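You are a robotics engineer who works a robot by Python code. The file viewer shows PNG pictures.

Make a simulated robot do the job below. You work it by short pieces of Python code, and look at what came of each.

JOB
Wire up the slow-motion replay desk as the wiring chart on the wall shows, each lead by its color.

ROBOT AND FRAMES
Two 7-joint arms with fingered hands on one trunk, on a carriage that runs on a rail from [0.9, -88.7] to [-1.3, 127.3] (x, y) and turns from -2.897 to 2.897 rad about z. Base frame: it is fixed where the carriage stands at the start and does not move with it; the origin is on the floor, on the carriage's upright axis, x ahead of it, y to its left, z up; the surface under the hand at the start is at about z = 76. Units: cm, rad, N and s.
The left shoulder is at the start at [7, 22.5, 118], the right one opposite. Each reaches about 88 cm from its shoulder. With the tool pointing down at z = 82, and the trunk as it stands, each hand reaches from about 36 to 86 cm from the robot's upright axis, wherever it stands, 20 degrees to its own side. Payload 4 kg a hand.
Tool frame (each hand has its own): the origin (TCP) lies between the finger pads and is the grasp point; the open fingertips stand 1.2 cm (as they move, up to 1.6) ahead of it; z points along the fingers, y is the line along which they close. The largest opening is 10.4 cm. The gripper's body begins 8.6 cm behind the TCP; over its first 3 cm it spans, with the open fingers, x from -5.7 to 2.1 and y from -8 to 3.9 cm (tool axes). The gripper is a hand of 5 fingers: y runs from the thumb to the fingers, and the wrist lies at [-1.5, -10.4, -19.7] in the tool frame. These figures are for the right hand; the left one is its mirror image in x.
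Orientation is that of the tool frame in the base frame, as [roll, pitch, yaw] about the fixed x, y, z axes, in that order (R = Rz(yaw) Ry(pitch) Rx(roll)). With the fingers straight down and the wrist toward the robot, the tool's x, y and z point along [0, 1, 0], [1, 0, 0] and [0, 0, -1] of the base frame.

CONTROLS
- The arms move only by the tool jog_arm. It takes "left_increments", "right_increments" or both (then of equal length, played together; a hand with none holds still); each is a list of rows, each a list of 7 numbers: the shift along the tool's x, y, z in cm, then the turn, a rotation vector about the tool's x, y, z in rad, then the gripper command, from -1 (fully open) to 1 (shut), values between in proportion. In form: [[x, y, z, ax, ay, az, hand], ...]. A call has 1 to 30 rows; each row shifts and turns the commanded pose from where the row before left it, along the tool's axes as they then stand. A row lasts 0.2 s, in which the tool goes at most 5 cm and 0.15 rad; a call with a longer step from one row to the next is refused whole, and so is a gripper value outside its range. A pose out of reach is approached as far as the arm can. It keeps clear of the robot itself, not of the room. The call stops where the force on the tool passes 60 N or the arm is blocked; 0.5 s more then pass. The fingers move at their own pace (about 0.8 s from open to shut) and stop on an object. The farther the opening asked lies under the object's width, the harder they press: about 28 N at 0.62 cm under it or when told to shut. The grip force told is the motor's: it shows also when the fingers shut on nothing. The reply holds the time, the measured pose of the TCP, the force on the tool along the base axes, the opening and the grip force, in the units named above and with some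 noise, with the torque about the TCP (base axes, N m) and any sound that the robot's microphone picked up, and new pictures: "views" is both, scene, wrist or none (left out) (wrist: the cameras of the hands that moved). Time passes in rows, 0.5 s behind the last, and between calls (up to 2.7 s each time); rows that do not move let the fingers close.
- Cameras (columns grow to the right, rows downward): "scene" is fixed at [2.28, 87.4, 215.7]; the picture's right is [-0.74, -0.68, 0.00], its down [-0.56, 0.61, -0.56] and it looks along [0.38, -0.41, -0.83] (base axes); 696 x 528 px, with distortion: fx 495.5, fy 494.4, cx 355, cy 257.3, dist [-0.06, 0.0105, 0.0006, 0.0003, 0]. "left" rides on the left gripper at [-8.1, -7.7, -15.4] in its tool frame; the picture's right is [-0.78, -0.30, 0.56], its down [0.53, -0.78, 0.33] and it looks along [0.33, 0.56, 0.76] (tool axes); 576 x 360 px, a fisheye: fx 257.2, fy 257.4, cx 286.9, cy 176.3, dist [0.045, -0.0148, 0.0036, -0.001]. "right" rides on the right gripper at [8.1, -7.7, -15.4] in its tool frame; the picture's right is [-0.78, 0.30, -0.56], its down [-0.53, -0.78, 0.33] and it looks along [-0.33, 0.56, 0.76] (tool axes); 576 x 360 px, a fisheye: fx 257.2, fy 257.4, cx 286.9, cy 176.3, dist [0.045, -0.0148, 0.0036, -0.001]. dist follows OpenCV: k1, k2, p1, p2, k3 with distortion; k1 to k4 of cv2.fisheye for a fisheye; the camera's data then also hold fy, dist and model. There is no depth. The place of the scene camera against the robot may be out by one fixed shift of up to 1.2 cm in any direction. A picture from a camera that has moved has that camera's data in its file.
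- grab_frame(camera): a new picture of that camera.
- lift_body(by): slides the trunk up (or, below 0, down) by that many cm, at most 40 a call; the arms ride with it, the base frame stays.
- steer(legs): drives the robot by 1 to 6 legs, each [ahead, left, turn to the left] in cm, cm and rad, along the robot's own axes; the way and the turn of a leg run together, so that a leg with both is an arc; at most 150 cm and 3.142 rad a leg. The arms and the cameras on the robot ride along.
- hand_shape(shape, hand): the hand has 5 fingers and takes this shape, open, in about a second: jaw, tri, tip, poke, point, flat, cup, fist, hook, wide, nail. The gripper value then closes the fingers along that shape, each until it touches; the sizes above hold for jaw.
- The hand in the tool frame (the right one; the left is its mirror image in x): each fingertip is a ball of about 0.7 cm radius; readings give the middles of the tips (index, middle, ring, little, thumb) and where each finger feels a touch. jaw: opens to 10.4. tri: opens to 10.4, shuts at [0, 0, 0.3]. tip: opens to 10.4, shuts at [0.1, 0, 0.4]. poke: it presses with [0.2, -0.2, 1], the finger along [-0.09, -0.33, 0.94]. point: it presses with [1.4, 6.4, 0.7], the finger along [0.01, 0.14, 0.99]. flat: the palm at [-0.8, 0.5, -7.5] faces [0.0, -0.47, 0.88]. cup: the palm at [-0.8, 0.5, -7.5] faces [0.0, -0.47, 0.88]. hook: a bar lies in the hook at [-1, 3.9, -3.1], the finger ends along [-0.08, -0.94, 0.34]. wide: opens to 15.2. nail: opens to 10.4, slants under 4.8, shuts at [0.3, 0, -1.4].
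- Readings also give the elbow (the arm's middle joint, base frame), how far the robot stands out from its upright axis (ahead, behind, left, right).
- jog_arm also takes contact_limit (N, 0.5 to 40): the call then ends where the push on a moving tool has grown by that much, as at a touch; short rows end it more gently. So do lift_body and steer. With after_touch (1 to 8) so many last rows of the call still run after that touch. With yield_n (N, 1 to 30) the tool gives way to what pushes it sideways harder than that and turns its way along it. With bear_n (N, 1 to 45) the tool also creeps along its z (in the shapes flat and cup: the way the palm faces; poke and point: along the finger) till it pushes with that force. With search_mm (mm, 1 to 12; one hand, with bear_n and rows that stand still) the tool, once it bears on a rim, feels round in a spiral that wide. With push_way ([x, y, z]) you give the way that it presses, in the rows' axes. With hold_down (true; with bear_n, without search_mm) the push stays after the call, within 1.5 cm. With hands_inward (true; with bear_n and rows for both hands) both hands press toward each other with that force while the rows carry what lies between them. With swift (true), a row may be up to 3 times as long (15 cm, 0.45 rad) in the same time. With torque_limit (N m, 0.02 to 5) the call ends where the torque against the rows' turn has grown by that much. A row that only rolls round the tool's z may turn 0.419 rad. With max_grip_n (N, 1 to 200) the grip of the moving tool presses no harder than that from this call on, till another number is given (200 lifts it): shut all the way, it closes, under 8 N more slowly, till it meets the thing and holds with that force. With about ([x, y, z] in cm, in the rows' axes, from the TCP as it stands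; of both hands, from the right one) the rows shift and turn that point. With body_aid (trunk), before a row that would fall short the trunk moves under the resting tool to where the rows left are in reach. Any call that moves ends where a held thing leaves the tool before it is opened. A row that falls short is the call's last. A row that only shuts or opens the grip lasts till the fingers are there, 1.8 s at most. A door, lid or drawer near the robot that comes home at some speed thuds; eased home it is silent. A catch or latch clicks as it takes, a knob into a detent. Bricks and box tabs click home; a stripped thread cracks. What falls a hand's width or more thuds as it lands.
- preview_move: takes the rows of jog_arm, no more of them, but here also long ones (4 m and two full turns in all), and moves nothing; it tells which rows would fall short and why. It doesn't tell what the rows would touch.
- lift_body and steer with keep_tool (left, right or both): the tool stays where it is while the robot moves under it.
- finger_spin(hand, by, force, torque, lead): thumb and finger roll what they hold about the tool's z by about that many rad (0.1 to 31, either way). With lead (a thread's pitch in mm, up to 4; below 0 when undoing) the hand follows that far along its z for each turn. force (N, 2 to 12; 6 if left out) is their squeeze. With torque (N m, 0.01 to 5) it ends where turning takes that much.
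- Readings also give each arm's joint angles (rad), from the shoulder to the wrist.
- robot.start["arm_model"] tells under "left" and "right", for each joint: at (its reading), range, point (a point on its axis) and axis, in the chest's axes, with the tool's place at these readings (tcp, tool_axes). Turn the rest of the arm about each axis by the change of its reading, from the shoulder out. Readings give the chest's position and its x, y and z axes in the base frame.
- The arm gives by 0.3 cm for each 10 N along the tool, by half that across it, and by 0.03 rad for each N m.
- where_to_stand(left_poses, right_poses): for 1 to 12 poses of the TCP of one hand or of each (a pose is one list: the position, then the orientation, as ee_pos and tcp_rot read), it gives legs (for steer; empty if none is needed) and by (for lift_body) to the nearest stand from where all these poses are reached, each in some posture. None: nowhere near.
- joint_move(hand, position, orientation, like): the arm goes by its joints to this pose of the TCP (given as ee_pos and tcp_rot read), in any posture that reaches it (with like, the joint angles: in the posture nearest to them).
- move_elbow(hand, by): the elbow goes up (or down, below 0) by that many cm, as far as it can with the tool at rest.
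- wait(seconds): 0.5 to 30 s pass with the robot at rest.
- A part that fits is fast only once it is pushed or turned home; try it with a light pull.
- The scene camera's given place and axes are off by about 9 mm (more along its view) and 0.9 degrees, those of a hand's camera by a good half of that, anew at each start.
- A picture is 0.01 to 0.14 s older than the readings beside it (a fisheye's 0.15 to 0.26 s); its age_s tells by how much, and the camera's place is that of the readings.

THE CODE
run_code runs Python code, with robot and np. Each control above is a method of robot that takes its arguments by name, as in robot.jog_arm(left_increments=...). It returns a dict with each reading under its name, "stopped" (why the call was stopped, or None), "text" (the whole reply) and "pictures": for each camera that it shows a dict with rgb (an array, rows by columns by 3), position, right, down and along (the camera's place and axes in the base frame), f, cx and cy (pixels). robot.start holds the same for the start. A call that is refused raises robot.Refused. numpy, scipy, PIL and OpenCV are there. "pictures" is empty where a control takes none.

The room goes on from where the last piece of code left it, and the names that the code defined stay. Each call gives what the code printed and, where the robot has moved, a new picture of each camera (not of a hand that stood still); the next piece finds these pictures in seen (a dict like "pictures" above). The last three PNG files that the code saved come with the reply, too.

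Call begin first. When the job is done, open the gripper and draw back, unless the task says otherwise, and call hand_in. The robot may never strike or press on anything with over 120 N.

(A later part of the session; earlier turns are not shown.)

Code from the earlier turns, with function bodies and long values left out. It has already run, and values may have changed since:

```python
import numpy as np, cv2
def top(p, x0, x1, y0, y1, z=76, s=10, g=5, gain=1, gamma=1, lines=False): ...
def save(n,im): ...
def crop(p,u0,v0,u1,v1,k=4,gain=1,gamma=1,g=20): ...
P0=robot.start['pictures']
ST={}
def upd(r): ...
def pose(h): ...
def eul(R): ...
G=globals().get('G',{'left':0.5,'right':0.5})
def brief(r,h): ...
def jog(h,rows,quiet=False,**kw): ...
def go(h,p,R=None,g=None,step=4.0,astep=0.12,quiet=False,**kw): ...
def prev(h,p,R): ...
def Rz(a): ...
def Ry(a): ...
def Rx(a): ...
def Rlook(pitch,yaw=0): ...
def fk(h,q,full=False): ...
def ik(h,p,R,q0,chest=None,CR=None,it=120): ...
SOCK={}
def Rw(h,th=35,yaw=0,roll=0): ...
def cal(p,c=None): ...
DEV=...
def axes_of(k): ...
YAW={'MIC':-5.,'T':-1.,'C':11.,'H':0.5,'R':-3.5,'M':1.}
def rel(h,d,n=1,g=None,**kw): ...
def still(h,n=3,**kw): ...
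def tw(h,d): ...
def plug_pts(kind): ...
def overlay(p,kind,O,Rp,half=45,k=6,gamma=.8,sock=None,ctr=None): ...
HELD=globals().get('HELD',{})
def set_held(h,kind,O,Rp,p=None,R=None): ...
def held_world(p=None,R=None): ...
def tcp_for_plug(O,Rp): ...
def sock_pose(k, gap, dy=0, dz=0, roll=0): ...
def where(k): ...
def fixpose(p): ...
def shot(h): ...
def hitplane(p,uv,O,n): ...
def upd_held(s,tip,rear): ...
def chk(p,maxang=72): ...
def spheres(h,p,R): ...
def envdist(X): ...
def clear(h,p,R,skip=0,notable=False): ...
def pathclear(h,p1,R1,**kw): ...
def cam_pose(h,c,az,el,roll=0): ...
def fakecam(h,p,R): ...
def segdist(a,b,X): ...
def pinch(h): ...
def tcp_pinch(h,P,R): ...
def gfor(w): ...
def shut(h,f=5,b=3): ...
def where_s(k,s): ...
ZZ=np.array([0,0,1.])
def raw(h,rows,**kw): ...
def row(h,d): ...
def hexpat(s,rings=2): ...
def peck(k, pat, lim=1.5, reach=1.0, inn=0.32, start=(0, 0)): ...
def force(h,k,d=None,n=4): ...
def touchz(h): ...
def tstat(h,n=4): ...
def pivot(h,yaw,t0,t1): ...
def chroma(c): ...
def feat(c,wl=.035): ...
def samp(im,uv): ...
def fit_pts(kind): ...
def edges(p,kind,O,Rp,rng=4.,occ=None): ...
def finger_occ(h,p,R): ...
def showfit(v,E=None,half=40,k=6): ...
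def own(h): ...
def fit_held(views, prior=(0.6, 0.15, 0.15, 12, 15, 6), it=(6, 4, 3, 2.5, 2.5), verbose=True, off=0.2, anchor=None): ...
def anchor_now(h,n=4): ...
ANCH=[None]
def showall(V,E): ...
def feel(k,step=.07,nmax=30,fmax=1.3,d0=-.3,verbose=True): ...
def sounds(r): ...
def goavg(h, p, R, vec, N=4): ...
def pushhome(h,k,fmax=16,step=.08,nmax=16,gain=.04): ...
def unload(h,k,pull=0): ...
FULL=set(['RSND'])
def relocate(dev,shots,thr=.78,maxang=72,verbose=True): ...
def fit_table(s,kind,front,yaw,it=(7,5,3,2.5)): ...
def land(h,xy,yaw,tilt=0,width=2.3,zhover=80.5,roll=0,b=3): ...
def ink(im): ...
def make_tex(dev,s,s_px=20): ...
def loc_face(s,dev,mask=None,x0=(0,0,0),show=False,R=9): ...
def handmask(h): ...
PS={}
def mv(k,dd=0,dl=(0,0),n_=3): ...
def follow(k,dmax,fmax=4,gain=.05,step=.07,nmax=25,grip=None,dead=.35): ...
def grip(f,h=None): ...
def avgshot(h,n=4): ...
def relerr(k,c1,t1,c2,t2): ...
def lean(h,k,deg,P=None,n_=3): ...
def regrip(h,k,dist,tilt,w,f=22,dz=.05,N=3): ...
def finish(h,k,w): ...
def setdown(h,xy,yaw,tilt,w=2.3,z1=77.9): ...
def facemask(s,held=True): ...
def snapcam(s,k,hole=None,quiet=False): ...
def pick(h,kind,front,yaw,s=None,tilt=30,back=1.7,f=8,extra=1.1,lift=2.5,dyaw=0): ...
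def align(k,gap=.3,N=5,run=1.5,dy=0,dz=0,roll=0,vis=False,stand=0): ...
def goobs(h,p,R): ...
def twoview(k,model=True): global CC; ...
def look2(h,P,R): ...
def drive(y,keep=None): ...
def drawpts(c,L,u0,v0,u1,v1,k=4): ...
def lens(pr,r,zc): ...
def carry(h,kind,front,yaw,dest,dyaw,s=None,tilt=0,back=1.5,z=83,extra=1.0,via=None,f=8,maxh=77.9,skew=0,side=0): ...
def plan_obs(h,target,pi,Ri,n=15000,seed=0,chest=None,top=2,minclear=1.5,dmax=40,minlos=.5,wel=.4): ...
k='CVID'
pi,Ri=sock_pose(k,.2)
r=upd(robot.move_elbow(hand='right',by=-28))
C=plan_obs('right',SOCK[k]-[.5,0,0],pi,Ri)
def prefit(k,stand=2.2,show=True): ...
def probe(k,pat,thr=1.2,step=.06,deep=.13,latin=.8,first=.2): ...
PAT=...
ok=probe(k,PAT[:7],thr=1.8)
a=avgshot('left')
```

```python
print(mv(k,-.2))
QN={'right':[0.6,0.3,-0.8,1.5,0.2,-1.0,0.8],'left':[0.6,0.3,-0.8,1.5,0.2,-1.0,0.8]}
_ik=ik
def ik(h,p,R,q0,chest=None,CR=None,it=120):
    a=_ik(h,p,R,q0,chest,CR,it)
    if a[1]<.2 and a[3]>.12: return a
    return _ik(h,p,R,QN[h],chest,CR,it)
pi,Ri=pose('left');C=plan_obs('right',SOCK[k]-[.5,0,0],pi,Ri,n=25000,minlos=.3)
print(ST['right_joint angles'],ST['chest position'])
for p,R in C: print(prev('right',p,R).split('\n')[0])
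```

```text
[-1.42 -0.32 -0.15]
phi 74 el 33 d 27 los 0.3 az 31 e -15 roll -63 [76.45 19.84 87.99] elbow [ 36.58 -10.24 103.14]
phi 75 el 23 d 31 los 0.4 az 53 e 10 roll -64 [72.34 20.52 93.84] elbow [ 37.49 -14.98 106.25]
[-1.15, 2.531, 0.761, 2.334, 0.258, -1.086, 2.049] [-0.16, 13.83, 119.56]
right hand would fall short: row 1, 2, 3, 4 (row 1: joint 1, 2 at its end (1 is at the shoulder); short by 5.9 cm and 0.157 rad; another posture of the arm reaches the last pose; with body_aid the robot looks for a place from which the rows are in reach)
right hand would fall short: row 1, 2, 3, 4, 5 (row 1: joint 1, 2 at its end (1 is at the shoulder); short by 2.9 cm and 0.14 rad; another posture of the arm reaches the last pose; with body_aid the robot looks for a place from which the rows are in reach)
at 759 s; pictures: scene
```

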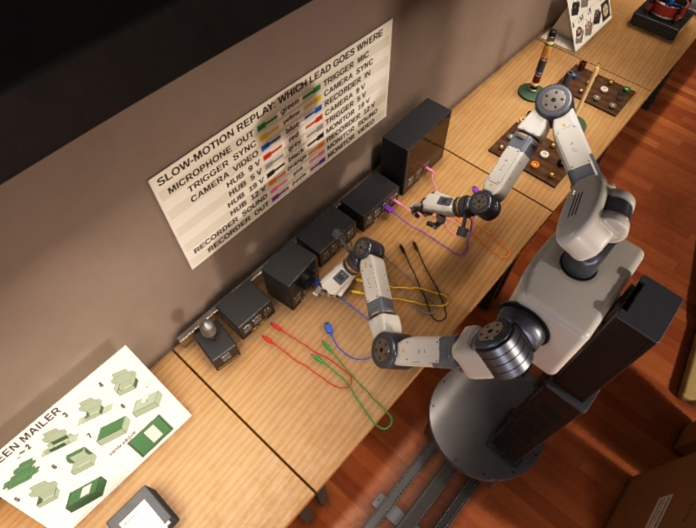

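```python
def unwind(h,p,R):
    q=_ik(h,p,R,QN[h])[0];print('like',q)
    r=upd(robot.joint_move(hand=h,position=[float(a) for a in p],orientation=eul(R),like=[float(a) for a in q]));print(brief(r,h),r[h+'_joint angles'],r[h+'_elbow'])
go('right',[46,-10,106],Rlook(20,10))
unwind('right',np.array([47,-8,106.]),Rlook(25,10))
p,R=C[1];print(prev('right',p,R).split('\n')[0])
goobs('right',p,R);twoview(k)
```

```text
right p=[ 46.8   -7.99 104.41] F=[-0.2  0.8  0.4] w=2.70 gf=0.2 | left_touch: [[-0.2, 0.97, -1.2], -, -, -, [-0.16, -1.13, -1.31]] | right hand out of reach, approached as far as the arm can: row 5 (row 5: joint 4 at its end (1 is at the shoulder); short by 2.5 cm and 0.017 rad) err 2.68 cm 0.016 rad
like [ 0.78  1.26 -0.73  2.49  0.58 -1.21  1.08]
Traceback (most recent call last):
  File "code86", line 6, in <module>
    unwind('right',np.array([47,-8,106.]),Rlook(25,10))
    ~~~~~~^^^^^^^^^^^^^^^^^^^^^^^^^^^^^^^^^^^^^^^^^^^^^
  File "code86", line 4, in unwind
    r=upd(robot.joint_move(hand=h,position=[float(a) for a in p],orientation=eul(R),like=[float(a) for a in q]));print(brief(r,h),r[h+'_joint angles'],r[h+'_elbow'])
          ~~~~~~~~~~~~~~~~^^^^^^^^^^^^^^^^^^^^^^^^^^^^^^^^^^^^^^^^^^^^^^^^^^^^^^^^^^^^^^^^^^^^^^^^^^^^^^^^^^^^^
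Refused: it found no way there; nothing moved
at 760 s; pictures: scene, right
```

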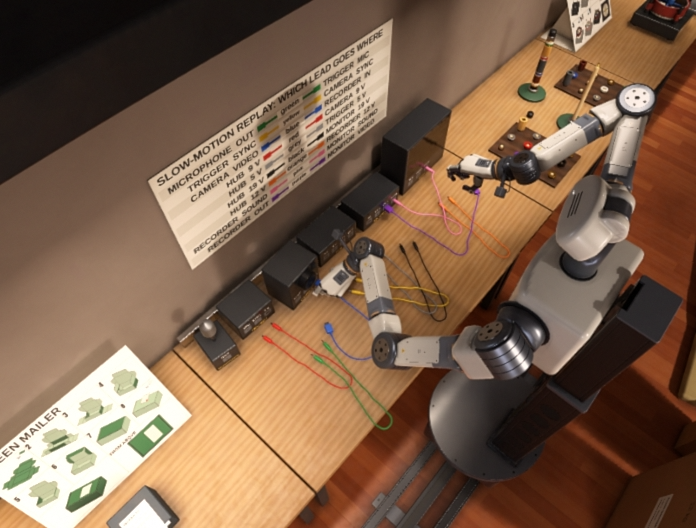

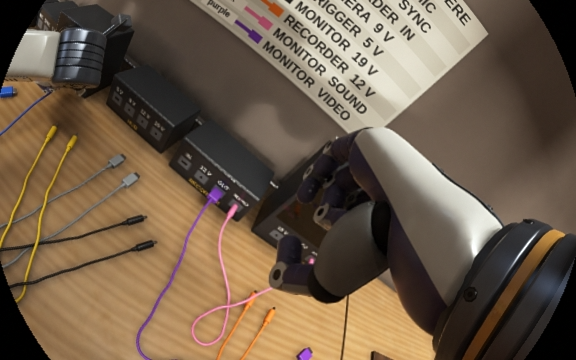

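```python
q=np.array(ST['right_joint angles']);print(q,ST['right_elbow'])
ch=np.array(ST['chest position'])
def fkw(h,q):
    p,R,pts,_=fk(h,q,True);return p+np.array(ST['chest position']),R,pts+np.array(ST['chest position'])
qa=q.copy();qa[1]=1.57;qa[3]=2.3
qb=qa.copy();qb[0]=0.8;qb[2]=qa[2]-(0.8-qa[0])*1
qc=qa.copy();qc[0]=0.8;qc[2]=qa[2]+(0.8-qa[0])*1
for x in(q,qa,qb,qc,(qa+qb)/2):
    p,R,pts=fkw('right',x);print(x,p,pts[3],pts[5],clear('right',p,R))
```

```text
[-0.58  2.04  0.46  2.51  0.53 -0.85  1.64] [17.03, -38.55, 132.19]
[-0.58  2.04  0.46  2.51  0.53 -0.85  1.64] [ 46.79  -7.94 104.59] [ 17.19 -38.7  132.21] [ 30.88 -12.6  119.61] (22.99, 'M', 6)
[-0.58  1.57  0.46  2.3   0.53 -0.85  1.64] [ 51.9 -21.1 103.4] [  8.79 -42.78 119.42] [ 33.8  -22.96 116.41] (17.39, 'M', 6)
[ 0.8   1.57 -0.92  2.3   0.53 -0.85  1.64] [ 51.92 -21.06 103.4 ] [  8.83 -42.78 119.43] [ 33.82 -22.93 116.42] (17.37, 'M', 6)
[ 0.8   1.57  1.84  2.3   0.53 -0.85  1.64] [-29.01 -21.14 151.49] [  5.09 -42.78 120.61] [-17.03 -22.97 132.69] (51.21, 'table', 17)
[ 0.11  1.57 -0.23  2.3   0.53 -0.85  1.64] [ 51.91 -21.07 103.4 ] [  8.81 -42.78 119.42] [ 33.81 -22.94 116.41] (17.38, 'M', 6)
at 760 s; pictures: none, as the robot has not moved
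```

```python
def jmove(h,q):
    p,R,_=fkw(h,q);r=upd(robot.joint_move(hand=h,position=[float(a) for a in p],orientation=eul(R),like=[float(a) for a in q]));print(r[h+'_ee_pos'],r[h+'_joint angles'],r[h+'_elbow'],r['stopped'])
for x in(qa,qb,np.array([.8,1.0,-1.0,2.2,.5,-1.1,1.3])):
    print(fkw('right',x)[0]); jmove('right',x)
```

```text
[ 51.9 -21.1 103.4]
[51.77, -21.17, 103.46] [-0.524, 1.576, 0.396, 2.297, 0.522, -0.843, 1.642] [8.81, -42.49, 119.62] None
[ 51.91 -21.06 103.51]
[51.85, -20.96, 103.56] [-0.513, 1.583, 0.403, 2.304, 0.538, -0.862, 1.644] [8.99, -42.52, 119.5] None
[53.55 -3.2  94.35]
[53.54, -3.14, 94.35] [0.761, 0.974, -0.941, 2.199, 0.506, -1.127, 1.26] [21.34, -35.92, 105.39] None
at 768 s; pictures: scene, right
```

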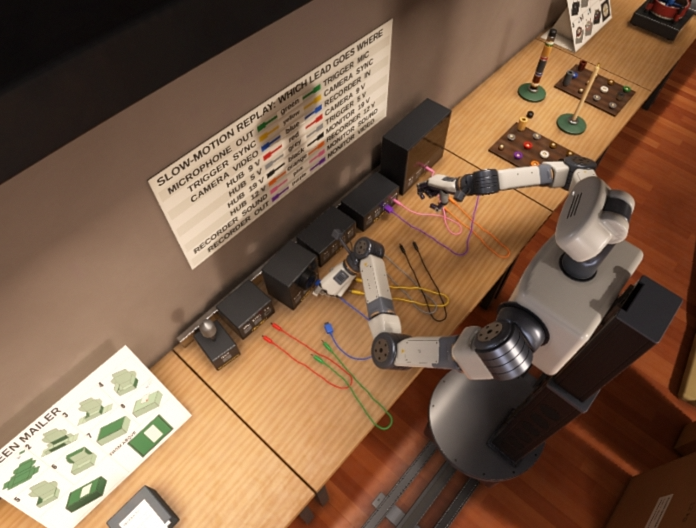

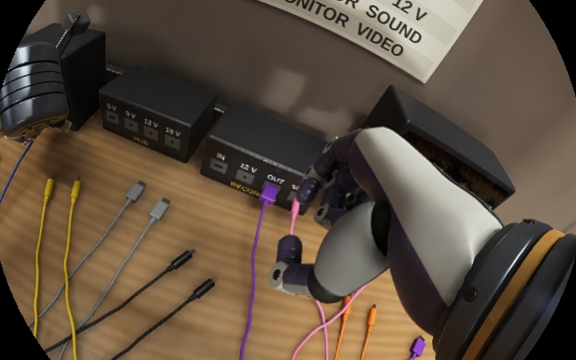

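```python
p,R=C[1];print(prev('right',p,R).split('\n')[0])
goobs('right',p,R);twoview(k)
```

```text
every row is in reach
loc left [-0.03  0.37  0.09] 0.24
loc right [-0.3  -0.58 -0.03] 0.65
model tip rel [ 0.28 -0.31 -0.07] hole px [311.72 202.3 ] [112.26 159.65]
at 777 s; pictures: scene, right, a.png
```

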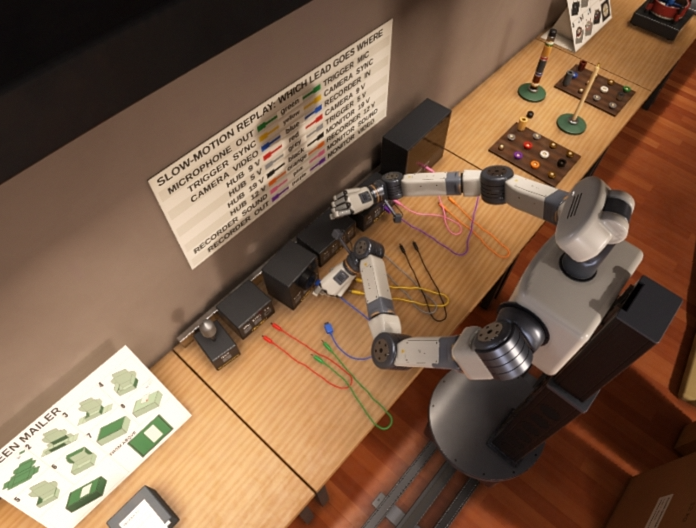

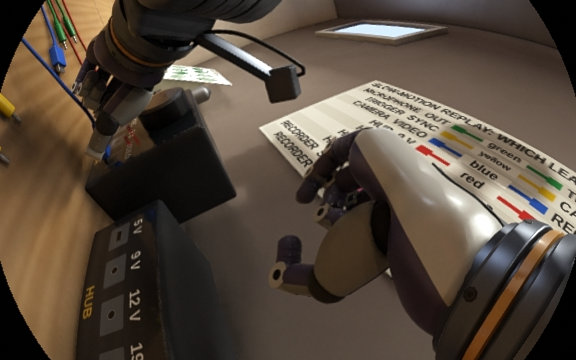

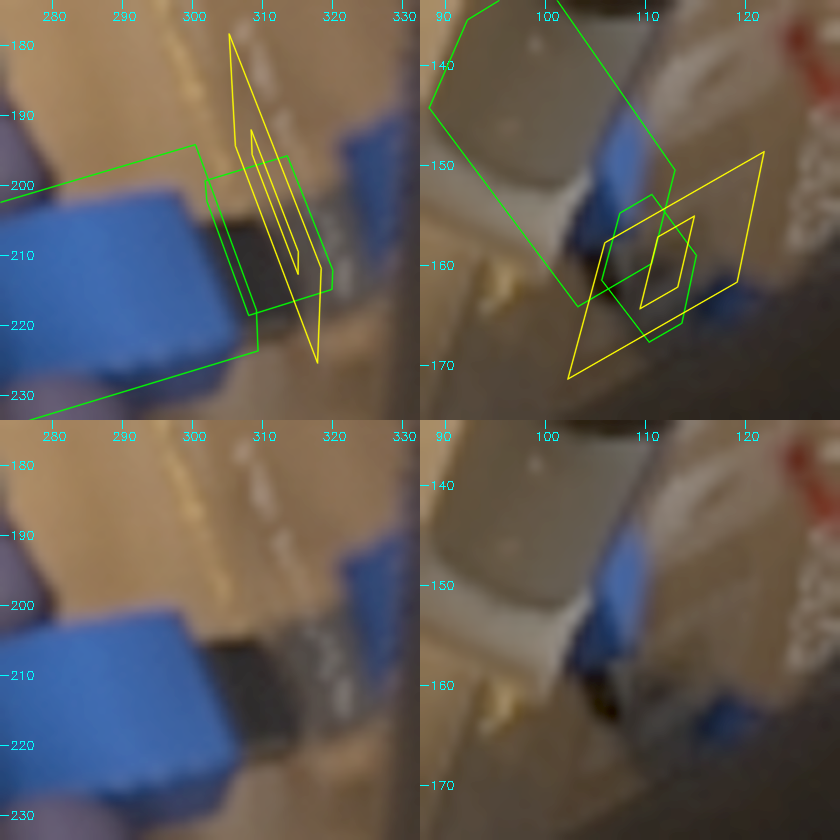

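```python
n,l=axes_of(k);rel('left',-n*5.5,n=6,quiet=True);upd(robot.wait(seconds=.5));tstat('left',2)
V=[own('left')];V.append((avgshot('right',3),V[0][1],V[0][2]))
def tweak(dx=0,dy=0,dz=0,yaw=0,pitch=0,roll=0,piv=2.0):
    O,R=HELD['O'],HELD['R'];P=O-R[:,0]*piv;R2=R@Rz(yaw)@Ry(pitch)@Rx(roll);HELD['O']=P+R@np.array([dx,dy,dz])+R2[:,0]*piv;HELD['R']=R2
tweak(dx=-.25,pitch=12)
ANCH[0]=HELD['O']-HELD['R'][:,0]*2.0
E=fit_held(V,prior=(.6,.2,.15,10,12,6));save('a.png',showall(V,E))
```

```text
touch [-0.14  1.   -1.09 -0.07 -1.13 -1.25] w,gf [1.37 4.8 ] tips [-0.3   1.55 -1.2  -0.18 -1.69 -1.48] others []
fit d [ -0.06  -0.03  -0.03  -0.17   1.9  -11.95] n [(24, 17), (9, 11)] rms 0.88 O [-1.47  0.03  0.25] tilt 44.1 yaw -1.6 anch [ 1.94 -0.02 -0.04] off [array([-0.45,  0.08,  0.08])]
at 780 s; pictures: scene, left, a.png
```

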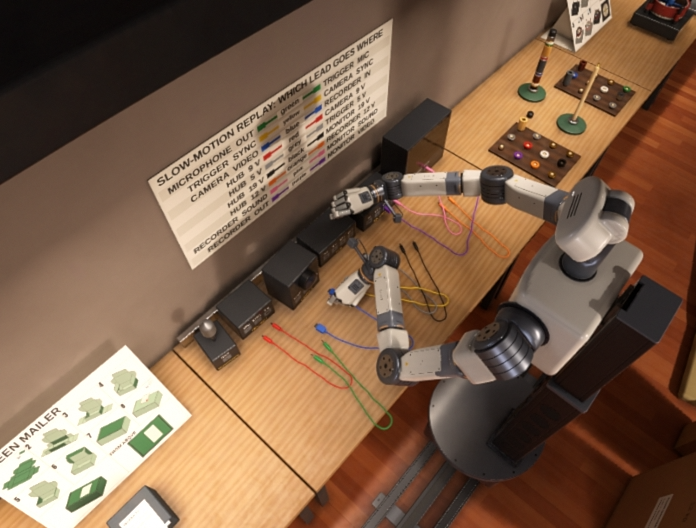

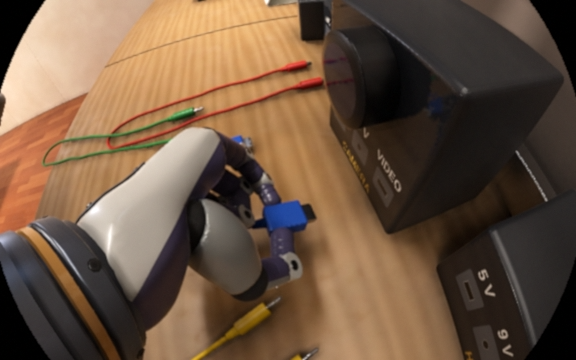

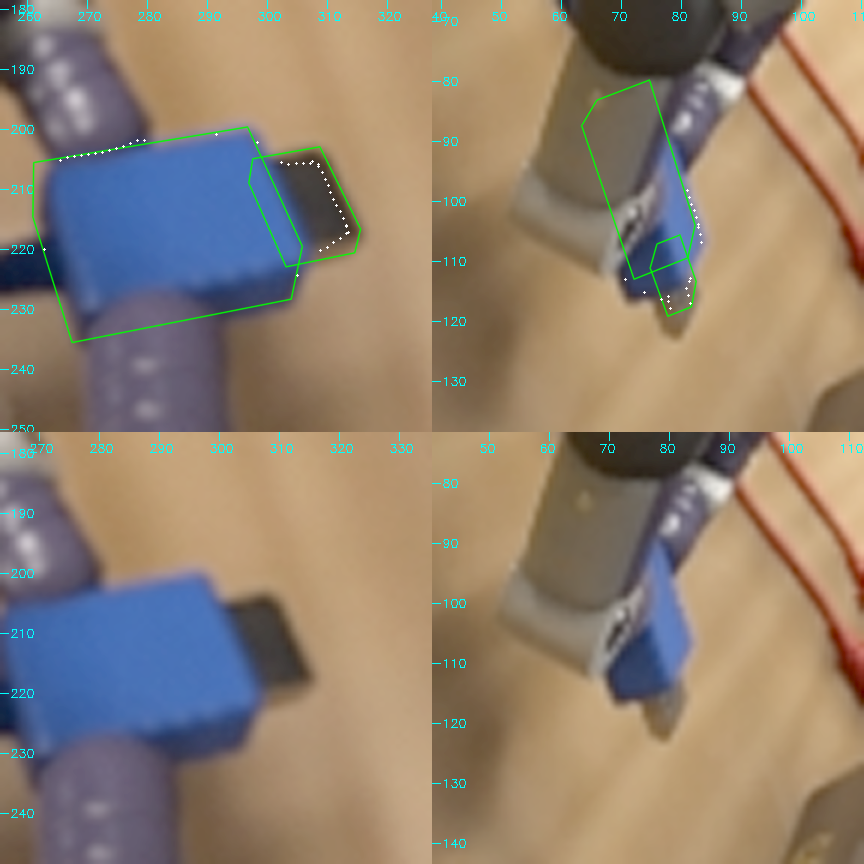

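```python
HELD['on']=False
setdown('left',[58.5,36.3],5,27,w=3.0,z1=78.2)
s=look2('left',[54,36.5,81.5],Rw('left',30,0))
def blob(s,color,near,rad=4.5,z=76.5):
    c=cal(s);im=top(c,near[0]-rad,near[0]+rad,near[1]-rad,near[1]+rad,z=z,s=12,g=1000).astype(np.float32)
    hsv=cv2.cvtColor(im/255.,cv2.COLOR_RGB2HSV);H,S_,Vv=hsv[...,0],hsv[...,1],hsv[...,2]
    hd=lambda a:np.abs((H-a+180)%360-180)
    m={'blue':(hd(222)<18)&(S_>.42),'purple':(hd(278)<14)&(S_>.45),'red':(hd(4)<9)&(S_>.62),'green':(hd(120)<35)&(S_>.35),'yellow':(hd(47)<7)&(S_>.68),'orange':(hd(25)<7)&(S_>.72),'black':(Vv<.2)&(S_<.6),'grey':(S_<.17)&(Vv>.22)}[color]
    m=cv2.morphologyEx(m.astype(np.uint8),cv2.MORPH_OPEN,cv2.getStructuringElement(cv2.MORPH_ELLIPSE,(9,9)))
    nl,lab,st,cen=cv2.connectedComponentsWithStats(m);L=[i for i in range(1,nl) if st[i,4]>200]
    if not L: print('no blob');return None
    i=min(L,key=lambda i:np.linalg.norm(cen[i]-rad*12));r_,c_=np.nonzero(lab==i);P=np.c_[near[0]+rad-r_/12,near[1]+rad-c_/12]
    ctr=P.mean(0);u=np.linalg.svd(P-ctr,full_matrices=False)[2][0];u=u*np.sign(u[0]);t=(P-ctr)@u
    front=ctr+u*np.percentile(t,99);yw=np.degrees(np.arctan2(u[1],u[0]));print('blob',color,ctr,'front',front,'yaw %.0f'%yw,'len %.1f'%(t.max()-t.min()));return front,yw
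fr,yw=blob(s,'blue',[59,36.3])
v=pick('left','hdmi',fr,yw,s=s,back=1.85,f=8)
grip(15);tstat('left',2)
save('b.png',prefit(k,2.5));align(k,gap=.25,stand=0);twoview(k)
```

```text
left p=[58.7  36.21 78.7 ] F=[-0.4  0.2 -0.7] w=1.37 gf=5.0 | left_touch: [[-0.21, 0.92, -1.1], -, -, -, [-0.11, -1.14, -1.37]] err 0.34 cm 0.005 rad
blob blue [59.4  36.55] front [60.97 36.84] yaw 11 len 3.6
on table: front [60.69 36.7 ] yaw 7.1 n 73
left p=[59.36 36.7  75.46] F=[-0.4   0.22  2.34] w=3.09 gf=0.0 | left_touch: [[0.17, 1.78, -0.84], -, -, -, [0.14, -2.47, -0.73]]
tips [58.49 38.92 76.76 59.07 34.36 76.86]
left p=[59.28 36.51 75.47] F=[-0.05 -0.59  3.17] w=1.55 gf=8.3 | left_touch: [[0.0, 1.07, -1.05], -, -, -, [-0.12, -1.21, -1.2]]
tips [58.68 38.02 76.79 58.99 34.78 76.97]
on table: front [60.61 36.81] yaw 7.9 n 83
touch [-0.32  0.98 -1.26 -0.33 -1.1  -1.48] w,gf [1.52 3.7 ] tips [-0.31  1.57 -1.34 -0.32 -1.68 -1.55] others []
O [-1.74  0.08 -0.23] axis [-0.87  0.01  0.5 ]
grip 6.5 1.5
touch [-0.18  0.99 -1.06 -0.15 -1.08 -1.31] w,gf [1.5 6.9] tips [-0.31  1.57 -1.34 -0.32 -1.68 -1.55] others []
left p=[61.78 34.85 78.63] F=[ 0.2 -0.1 -0.7] w=1.50 gf=6.7 | left_touch: [[-0.17, 0.97, -1.07], -, -, -, [-0.2, -1.06, -1.28]] err 0.41 cm 0.004 rad
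fit d [ 0.09  0.05 -0.   -1.44  0.03 -0.05] n [(29, 35)] rms 0.63 O [-1.81  0.09 -0.19] tilt 30.1 yaw -0.6 anch [ 1.96  0.05 -0.  ] off []
align err [-0.18 -0.21  0.21] sd [0.04 0.07 0.09]
loc left [ 0.06 -0.07  0.02] 0.22
loc right [-0.38 -0.71  0.04] 0.75
model tip rel [-0.25  0.02 -0.08] hole px [315.96 204.33] [112.39 158.96]
at 806 s; pictures: scene, left, b.png, a.png
```

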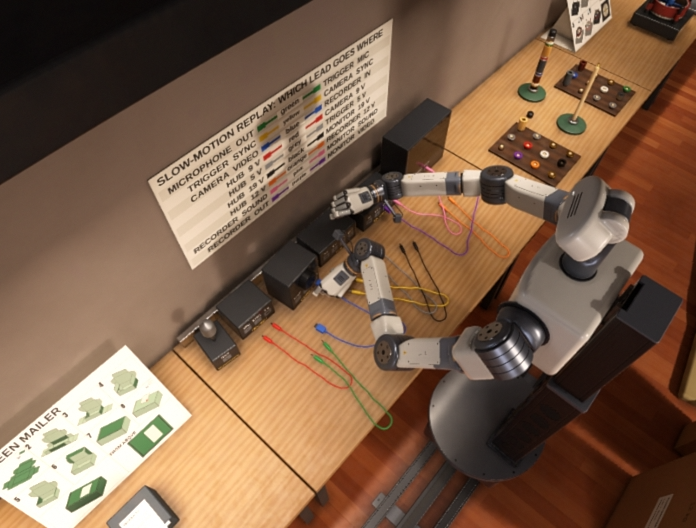

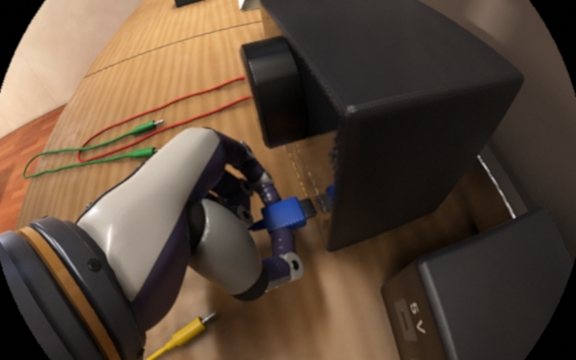

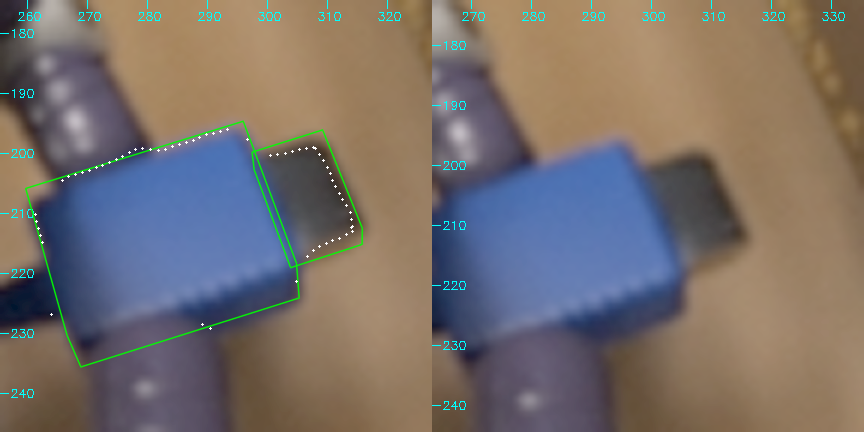

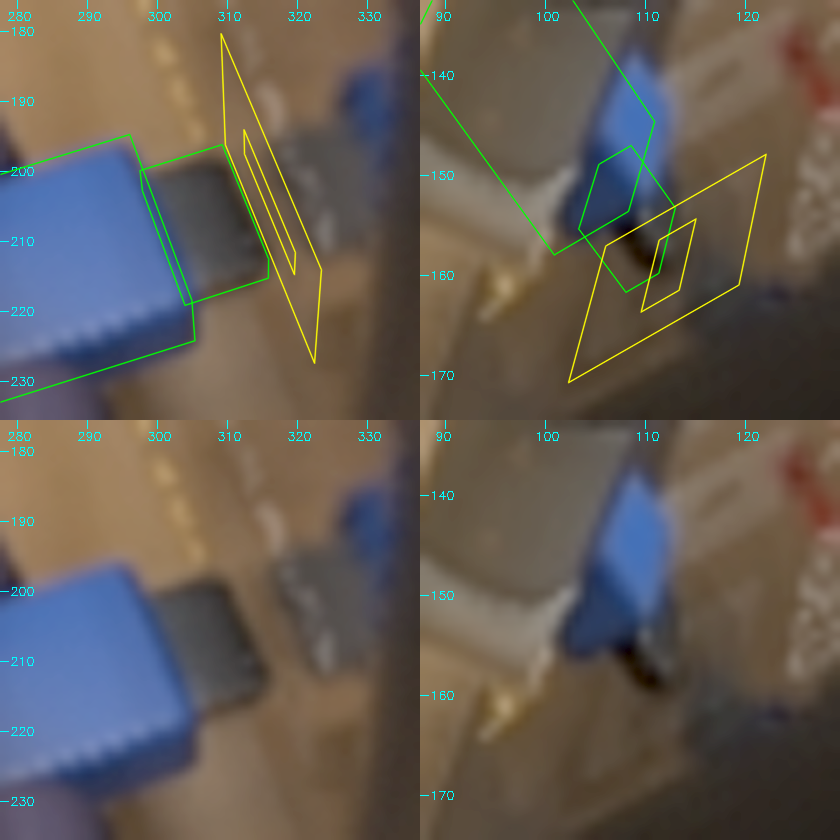

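```python
PS['F0']=mv(k,0,n_=6)*[0,1,1]
ok=probe(k,PAT[:5],thr=1.2,step=.05);print(ok);tstat('left',1);twoview(k,model=False)
```

```text
[0. 0.] touch at -0.12 [-1.29 -0.76 -0.24] 1.51
[0.   0.16] touch at -0.01 [-1.78  0.53 -0.07] 1.58
[ 0.   -0.16] touch at -0.01 [-1.64 -1.09 -0.27] 1.54
True
touch [-0.17  0.95 -1.18 -0.13 -1.14 -1.14] w,gf [1.54 6.6 ] tips [-0.29  1.56 -1.31 -0.26 -1.76 -1.5 ] others []
loc left [-0.07  0.08  0.03] 0.26
loc right [-0.26 -0.33 -0.05] 0.74
model tip rel [ 0.09  0.1  -0.2 ] hole px [311.75 205.9 ] [112.69 158.47]
at 829 s; pictures: scene, a.png
```

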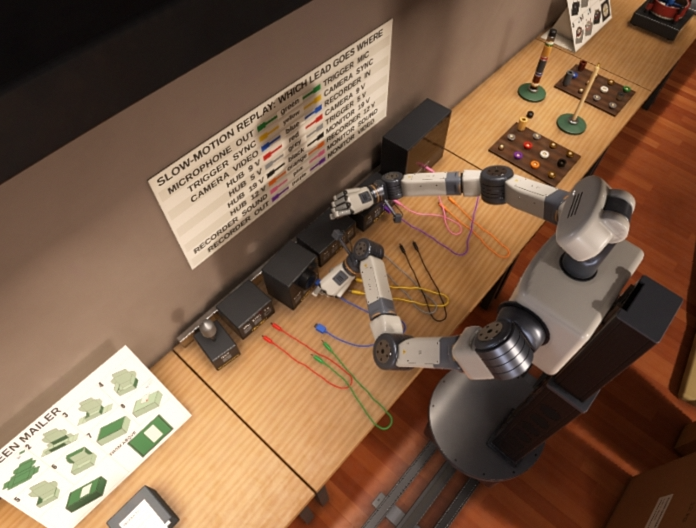

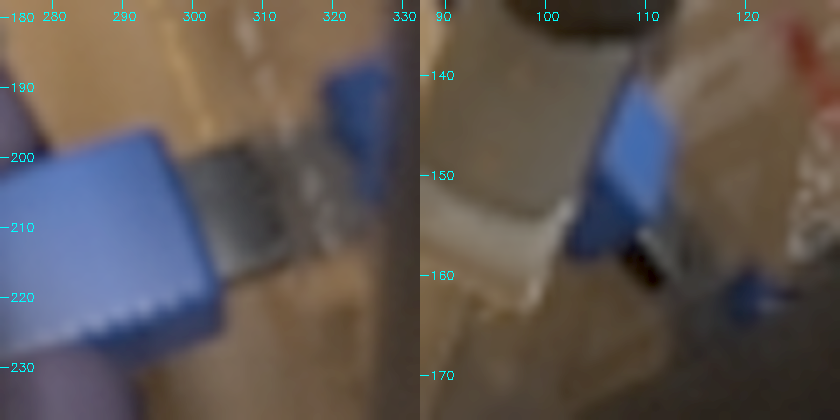

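```python
follow(k,.5,fmax=3.5,step=.035,gain=.05,nmax=12,dead=.3);tstat('left',1);twoview(k,model=False)
```

```text
[[ 0.12 -0.05 -0.18 -1.71  0.67  0.3   1.51]
 [ 0.15 -0.02 -0.18 -2.82  0.33 -0.48  1.5 ]
 [ 0.19  0.   -0.2  -2.18 -0.01 -0.23  1.5 ]
 [ 0.22  0.   -0.2  -2.54 -0.14 -0.11  1.5 ]
 [ 0.26  0.   -0.2  -3.43  0.26 -0.67  1.5 ]
 [ 0.29  0.   -0.23 -4.09  0.25  0.    1.5 ]] [ 0.3   0.25 -0.17]
touch [-0.13  0.95 -1.07 -0.08 -1.09 -1.2 ] w,gf [ 1.5 15.6] tips [-0.29  1.56 -1.31 -0.23 -1.59 -1.48] others []
loc left [-0.02 -0.02  0.02] 0.22
loc right [-0.27 -0.33 -0.04] 0.74
model tip rel [ 0.26  0.1  -0.37] hole px [309.6  205.59] [112.72 158.52]
at 835 s; pictures: scene, a.png
```

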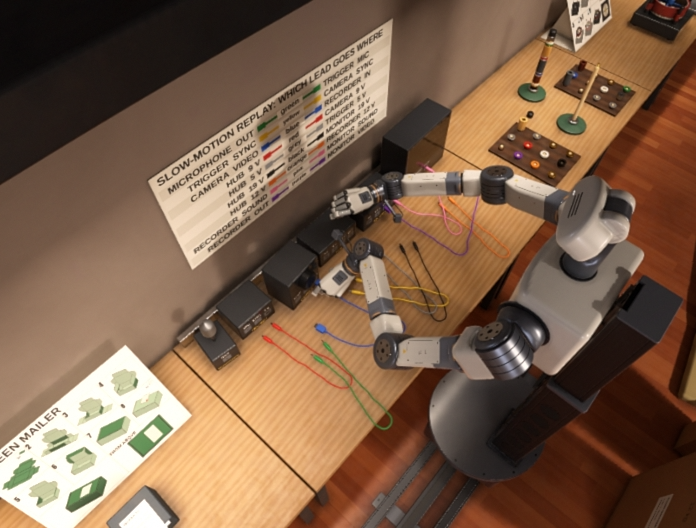

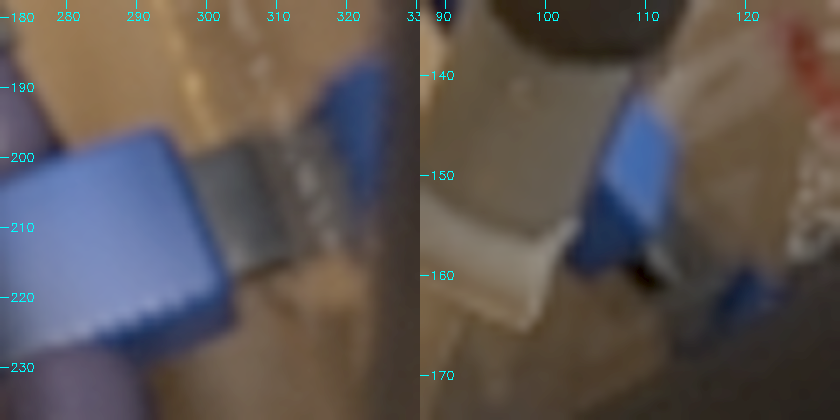

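```python
follow(k,1.0,fmax=9,step=.05,gain=.04,nmax=16,dead=.4);tstat('left',1);twoview(k,model=False)
```

```text
[[ 0.34  0.   -0.23 -4.43  0.13 -0.15  1.5 ]
 [ 0.39  0.   -0.23 -6.05  1.13 -0.15  1.51]
 [ 0.44  0.05 -0.23 -5.66  0.31  0.21  1.51]
 [ 0.49  0.05 -0.23 -6.11  0.59 -0.33  1.51]
 [ 0.54  0.07 -0.23 -6.01 -0.46 -0.31  1.5 ]
 [ 0.59  0.05 -0.23 -6.94  0.09 -0.63  1.5 ]
 [ 0.64  0.05 -0.26 -8.3  -0.43 -0.65  1.51]
 [ 0.69  0.03 -0.28 -8.55 -0.26 -0.13  1.51]
 [ 0.74  0.03 -0.28 -8.43  0.09  0.1   1.52]
 [ 0.79  0.03 -0.28 -7.14  0.12 -0.2   1.51]
 [ 0.84  0.03 -0.28 -9.12  0.5  -0.13  1.52]] [ 0.64  0.18 -0.29]
touch [-0.17  0.99 -1.25 -0.26 -1.1  -1.4 ] w,gf [ 1.52 14.9 ] tips [-0.31  1.58 -1.43 -0.22 -1.58 -1.63] others []
loc left [-0.08  0.1   0.03] 0.18
loc right [-0.02  0.2  -0.06] 0.72
model tip rel [ 0.54  0.05 -0.39] hole px [305.58 206.03] [113.07 158.76]
at 846 s; pictures: scene, left, a.png
```

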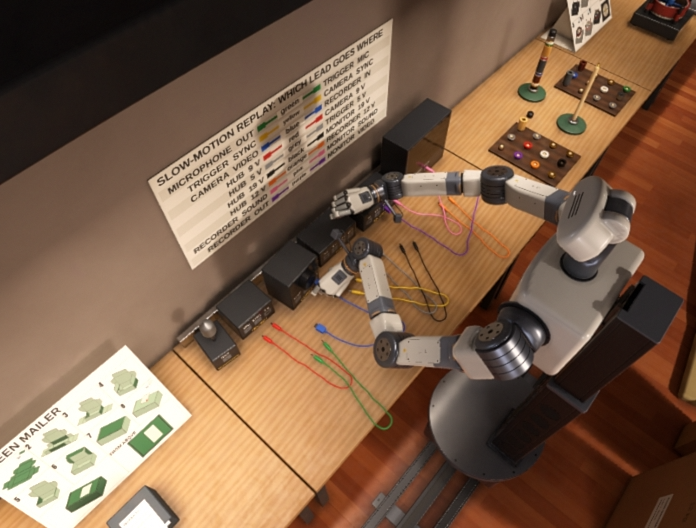

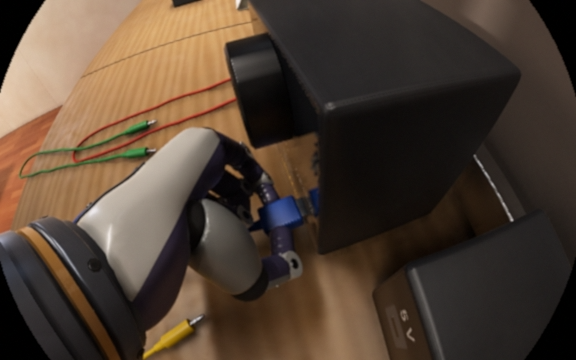

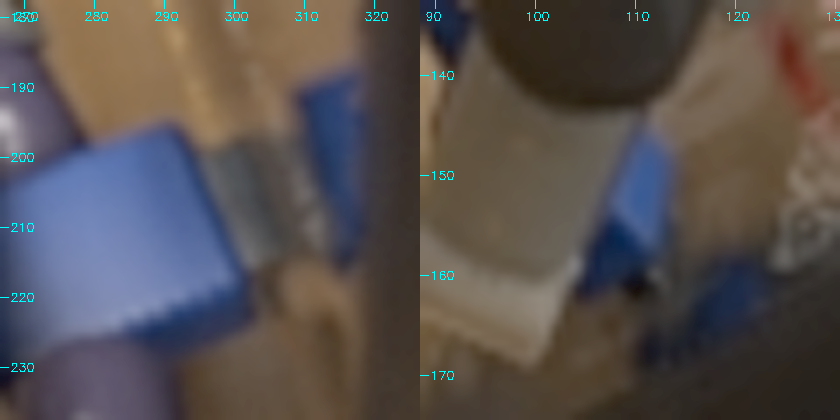

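```python
mv(k,-.2);lean('left',k,6,np.array([-.2,-.05,-1.3]));grip(19);mv(k,0)
follow(k,2.0,fmax=19,step=.09,gain=.035,dead=.6);tstat('left',1)
if PS['snap']:
    finish('left',k,2.7);HELD['on']=False
    s=look2('left',[57,36,84],Rw('left',35,-15));chk(s)
    save('a.png',overlay(cal(s),'hdmi',SOCK[k],Rz(YAW['C']),half=40,gamma=.6,sock=k,ctr=SOCK[k]-[1,0,0]))
```

```text
left p=[65.1  35.05 78.64] F=[-5.5  -0.79 -0.9 ] w=1.50 gf=14.7 | left_touch: [[-0.18, 1.01, -1.32], -, -, -, [-0.28, -1.07, -1.39]]
grip 19.4 1.49
[[  0.73   0.03  -0.31  -7.13   0.2   -0.73   1.46]
 [  0.82   0.03  -0.33  -7.74   0.15  -0.86   1.46]
 [  0.91   0.03  -0.36  -9.24   0.52  -0.68   1.46]
 [  1.     0.03  -0.39 -11.2    0.35   0.9    1.48]
 [  1.09   0.03  -0.36 -11.59   0.23   0.31   1.48]
 [  1.18   0.03  -0.36 -13.28  -0.01  -0.1    1.48]
 [  1.27   0.03  -0.36 -14.88   0.85   0.11   1.49]
 [  1.36   0.06  -0.36 -15.81  -0.01   0.09   1.49]
 [  1.45   0.06  -0.36 -16.62  -0.04   0.27   1.54]
 [  1.54   0.06  -0.36 -15.61  -0.49   0.48   1.53]
 [  1.63   0.06  -0.36 -16.27  -0.03  -0.37   1.53]
 [  1.72   0.06  -0.36 -14.04   1.16  -1.15   1.49]
 [  1.81   0.1   -0.4  -14.01   0.49  -0.36   1.5 ]
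 [  1.9    0.1   -0.4   -8.45  -0.81  -1.01   1.47]
 [  1.99   0.08  -0.43  -3.33  -0.84  -0.27   1.47]
 [  2.08   0.05  -0.43  -1.53  -0.18   0.08   1.35]] [ 2.34  0.1  -0.09]
touch [-0.31  0.97 -1.02 -0.33 -1.07 -1.3 ] w,gf [ 1.41 17.8 ] tips [-0.3   1.4  -1.32 -0.34 -1.72 -1.46] others []
at 866 s; pictures: scene, left
```

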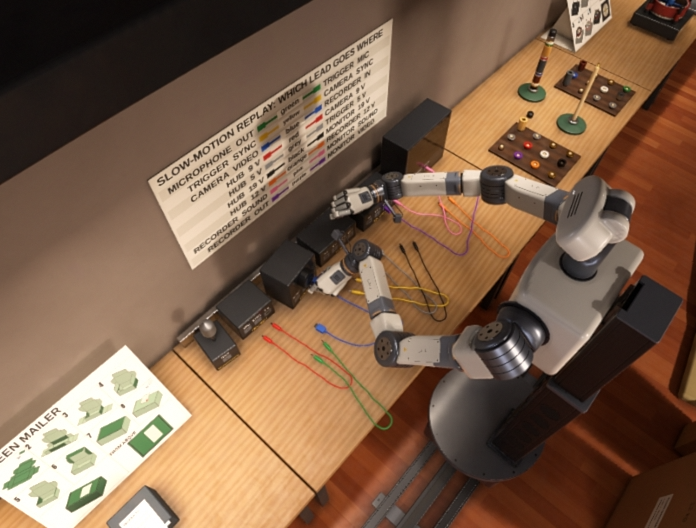

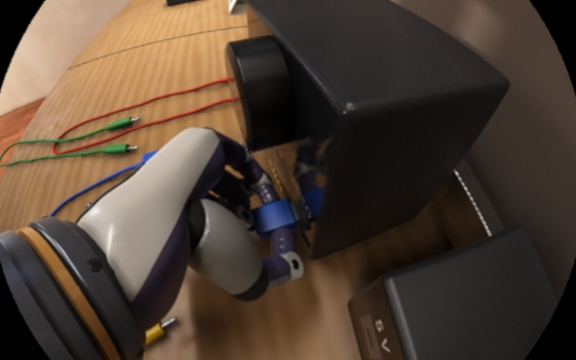

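```python
a=avgshot('left');b=avgshot('right');print(mv(k,0))
save('a.png',np.hstack([crop(a,240,160,350,270,k=5,gamma=.6,g=10),crop(b,70,110,180,220,k=5,gamma=.55,g=10)]))
sc=shot('scene');save('b.png',np.hstack([crop(P0['scene'],240,210,340,320,k=5,gamma=.6),crop(sc,240,210,340,320,k=5,gamma=.6)]))
```

```text
[1.23 0.58 1.72]
at 867 s; pictures: scene, a.png, b.png
```

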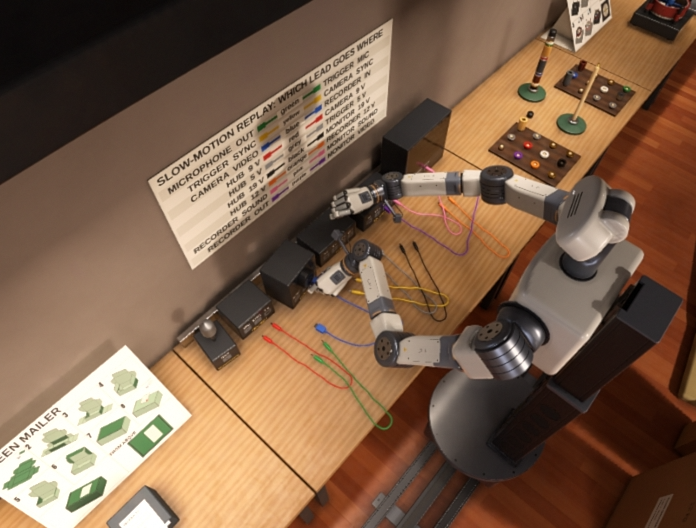

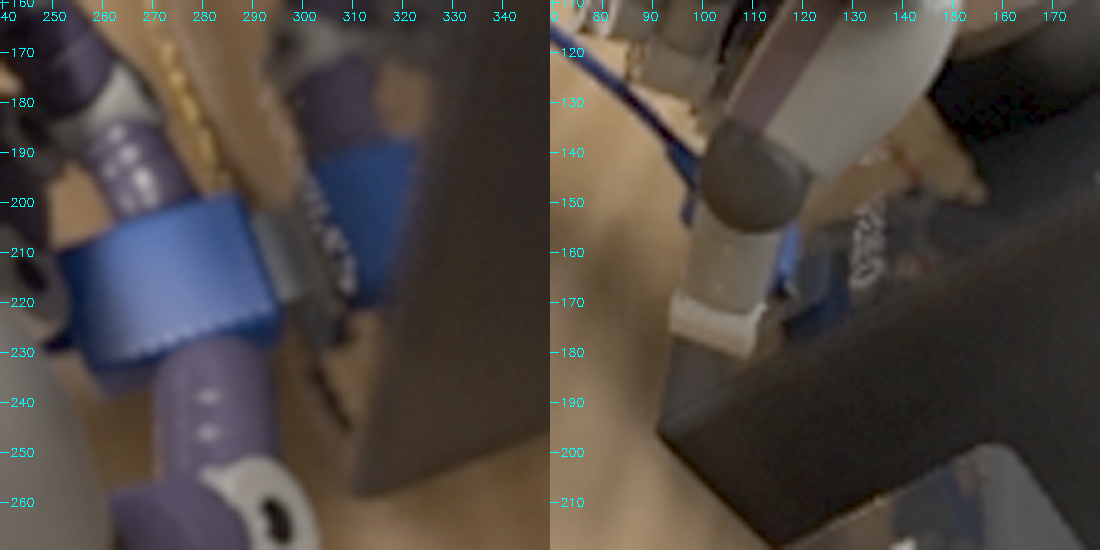

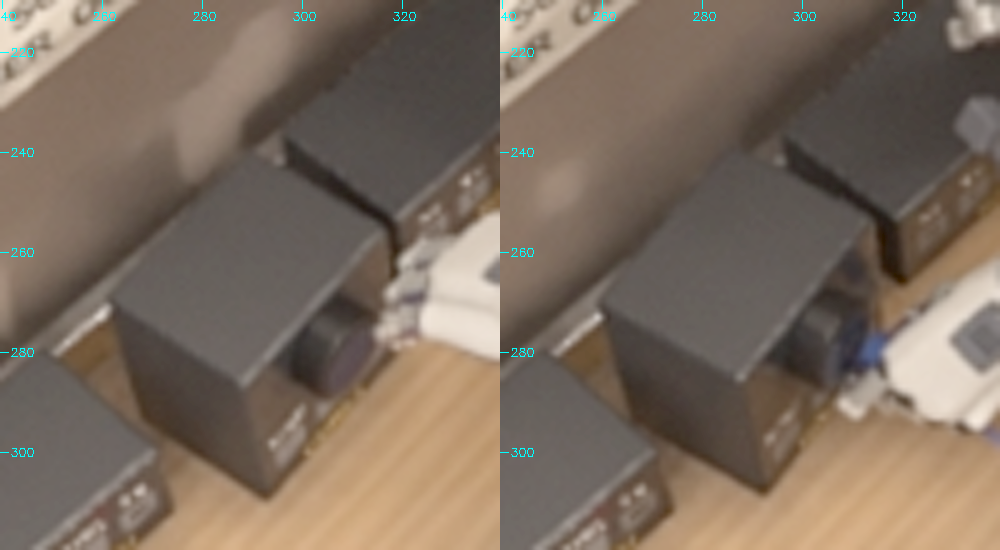

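```python
unload('left',k);G['left']=gfor(2.7);still('left',n=4,quiet=True);HELD['on']=False;FULL.add(k)
jog('left',[row('left',-n*.35+ZZ*.45)]*4,quiet=True,contact_limit=4);rel('left',-n*5+ZZ*1.5,n=3,quiet=True)
pr,Rr=pose('right');go('right',pr+[-14,-6,2],quiet=True)
S=[look2('left',P,R) for P,R in(([57,37,84],Rw('left',35,-15)),([55,42,85],Rw('left',35,-45)),([55,48,85],Rlook(25,0)))]
def reloc2(dev,shots,x0=(0,0,0)):
    ks=DEV[dev];C=np.mean([SOCK[q] for q in ks],0)
    for q in ks: SOCK[q]=C+Rz(x0[2])@(SOCK[q]-C)+[x0[0],x0[1],0]
    YAW[dev]+=x0[2];relocate(dev,shots)
reloc2('C',S,(.6,0,2));chk(S[-1])
save('a.png',np.hstack([overlay(cal(s),'hdmi',SOCK[k]-axes_of(k)[0]*.4,Rz(YAW['C']),half=40,k=5,gamma=.6,sock=k,ctr=SOCK[k]-[1,0,0]) for s in S]))
save('b.png',top(cal(S[-1]),62,74,28,52,z=76,s=30,g=2,gamma=.6))
```

```text
force [0.02 0.56 0.45]
left p=[57.47 36.69 82.81] F=[1.1 0.1 0. ] w=2.66 gf=0.1 err 0.34 cm 0.010 rad
C 6 obs, moved [ 0.06 -0.13  2.21] rms 0.60
{'CSYNC': array([66.08, 43.35, 79.98]), 'C9': array([66.81, 39.23, 80.01]), 'CVID': array([67.65, 35.12, 79.98])} yaw 10.8
CSYNC [0.05 0.06]; C9 [0.07 0.03]; H5 [ 0.05 -0.04]; H9 [ 0.04 -0.03]; H12 [ 0.08 -0.02]; H19 [ 0.12 -0.03];
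at 882 s; pictures: scene, right, left, a.png, b.png
```

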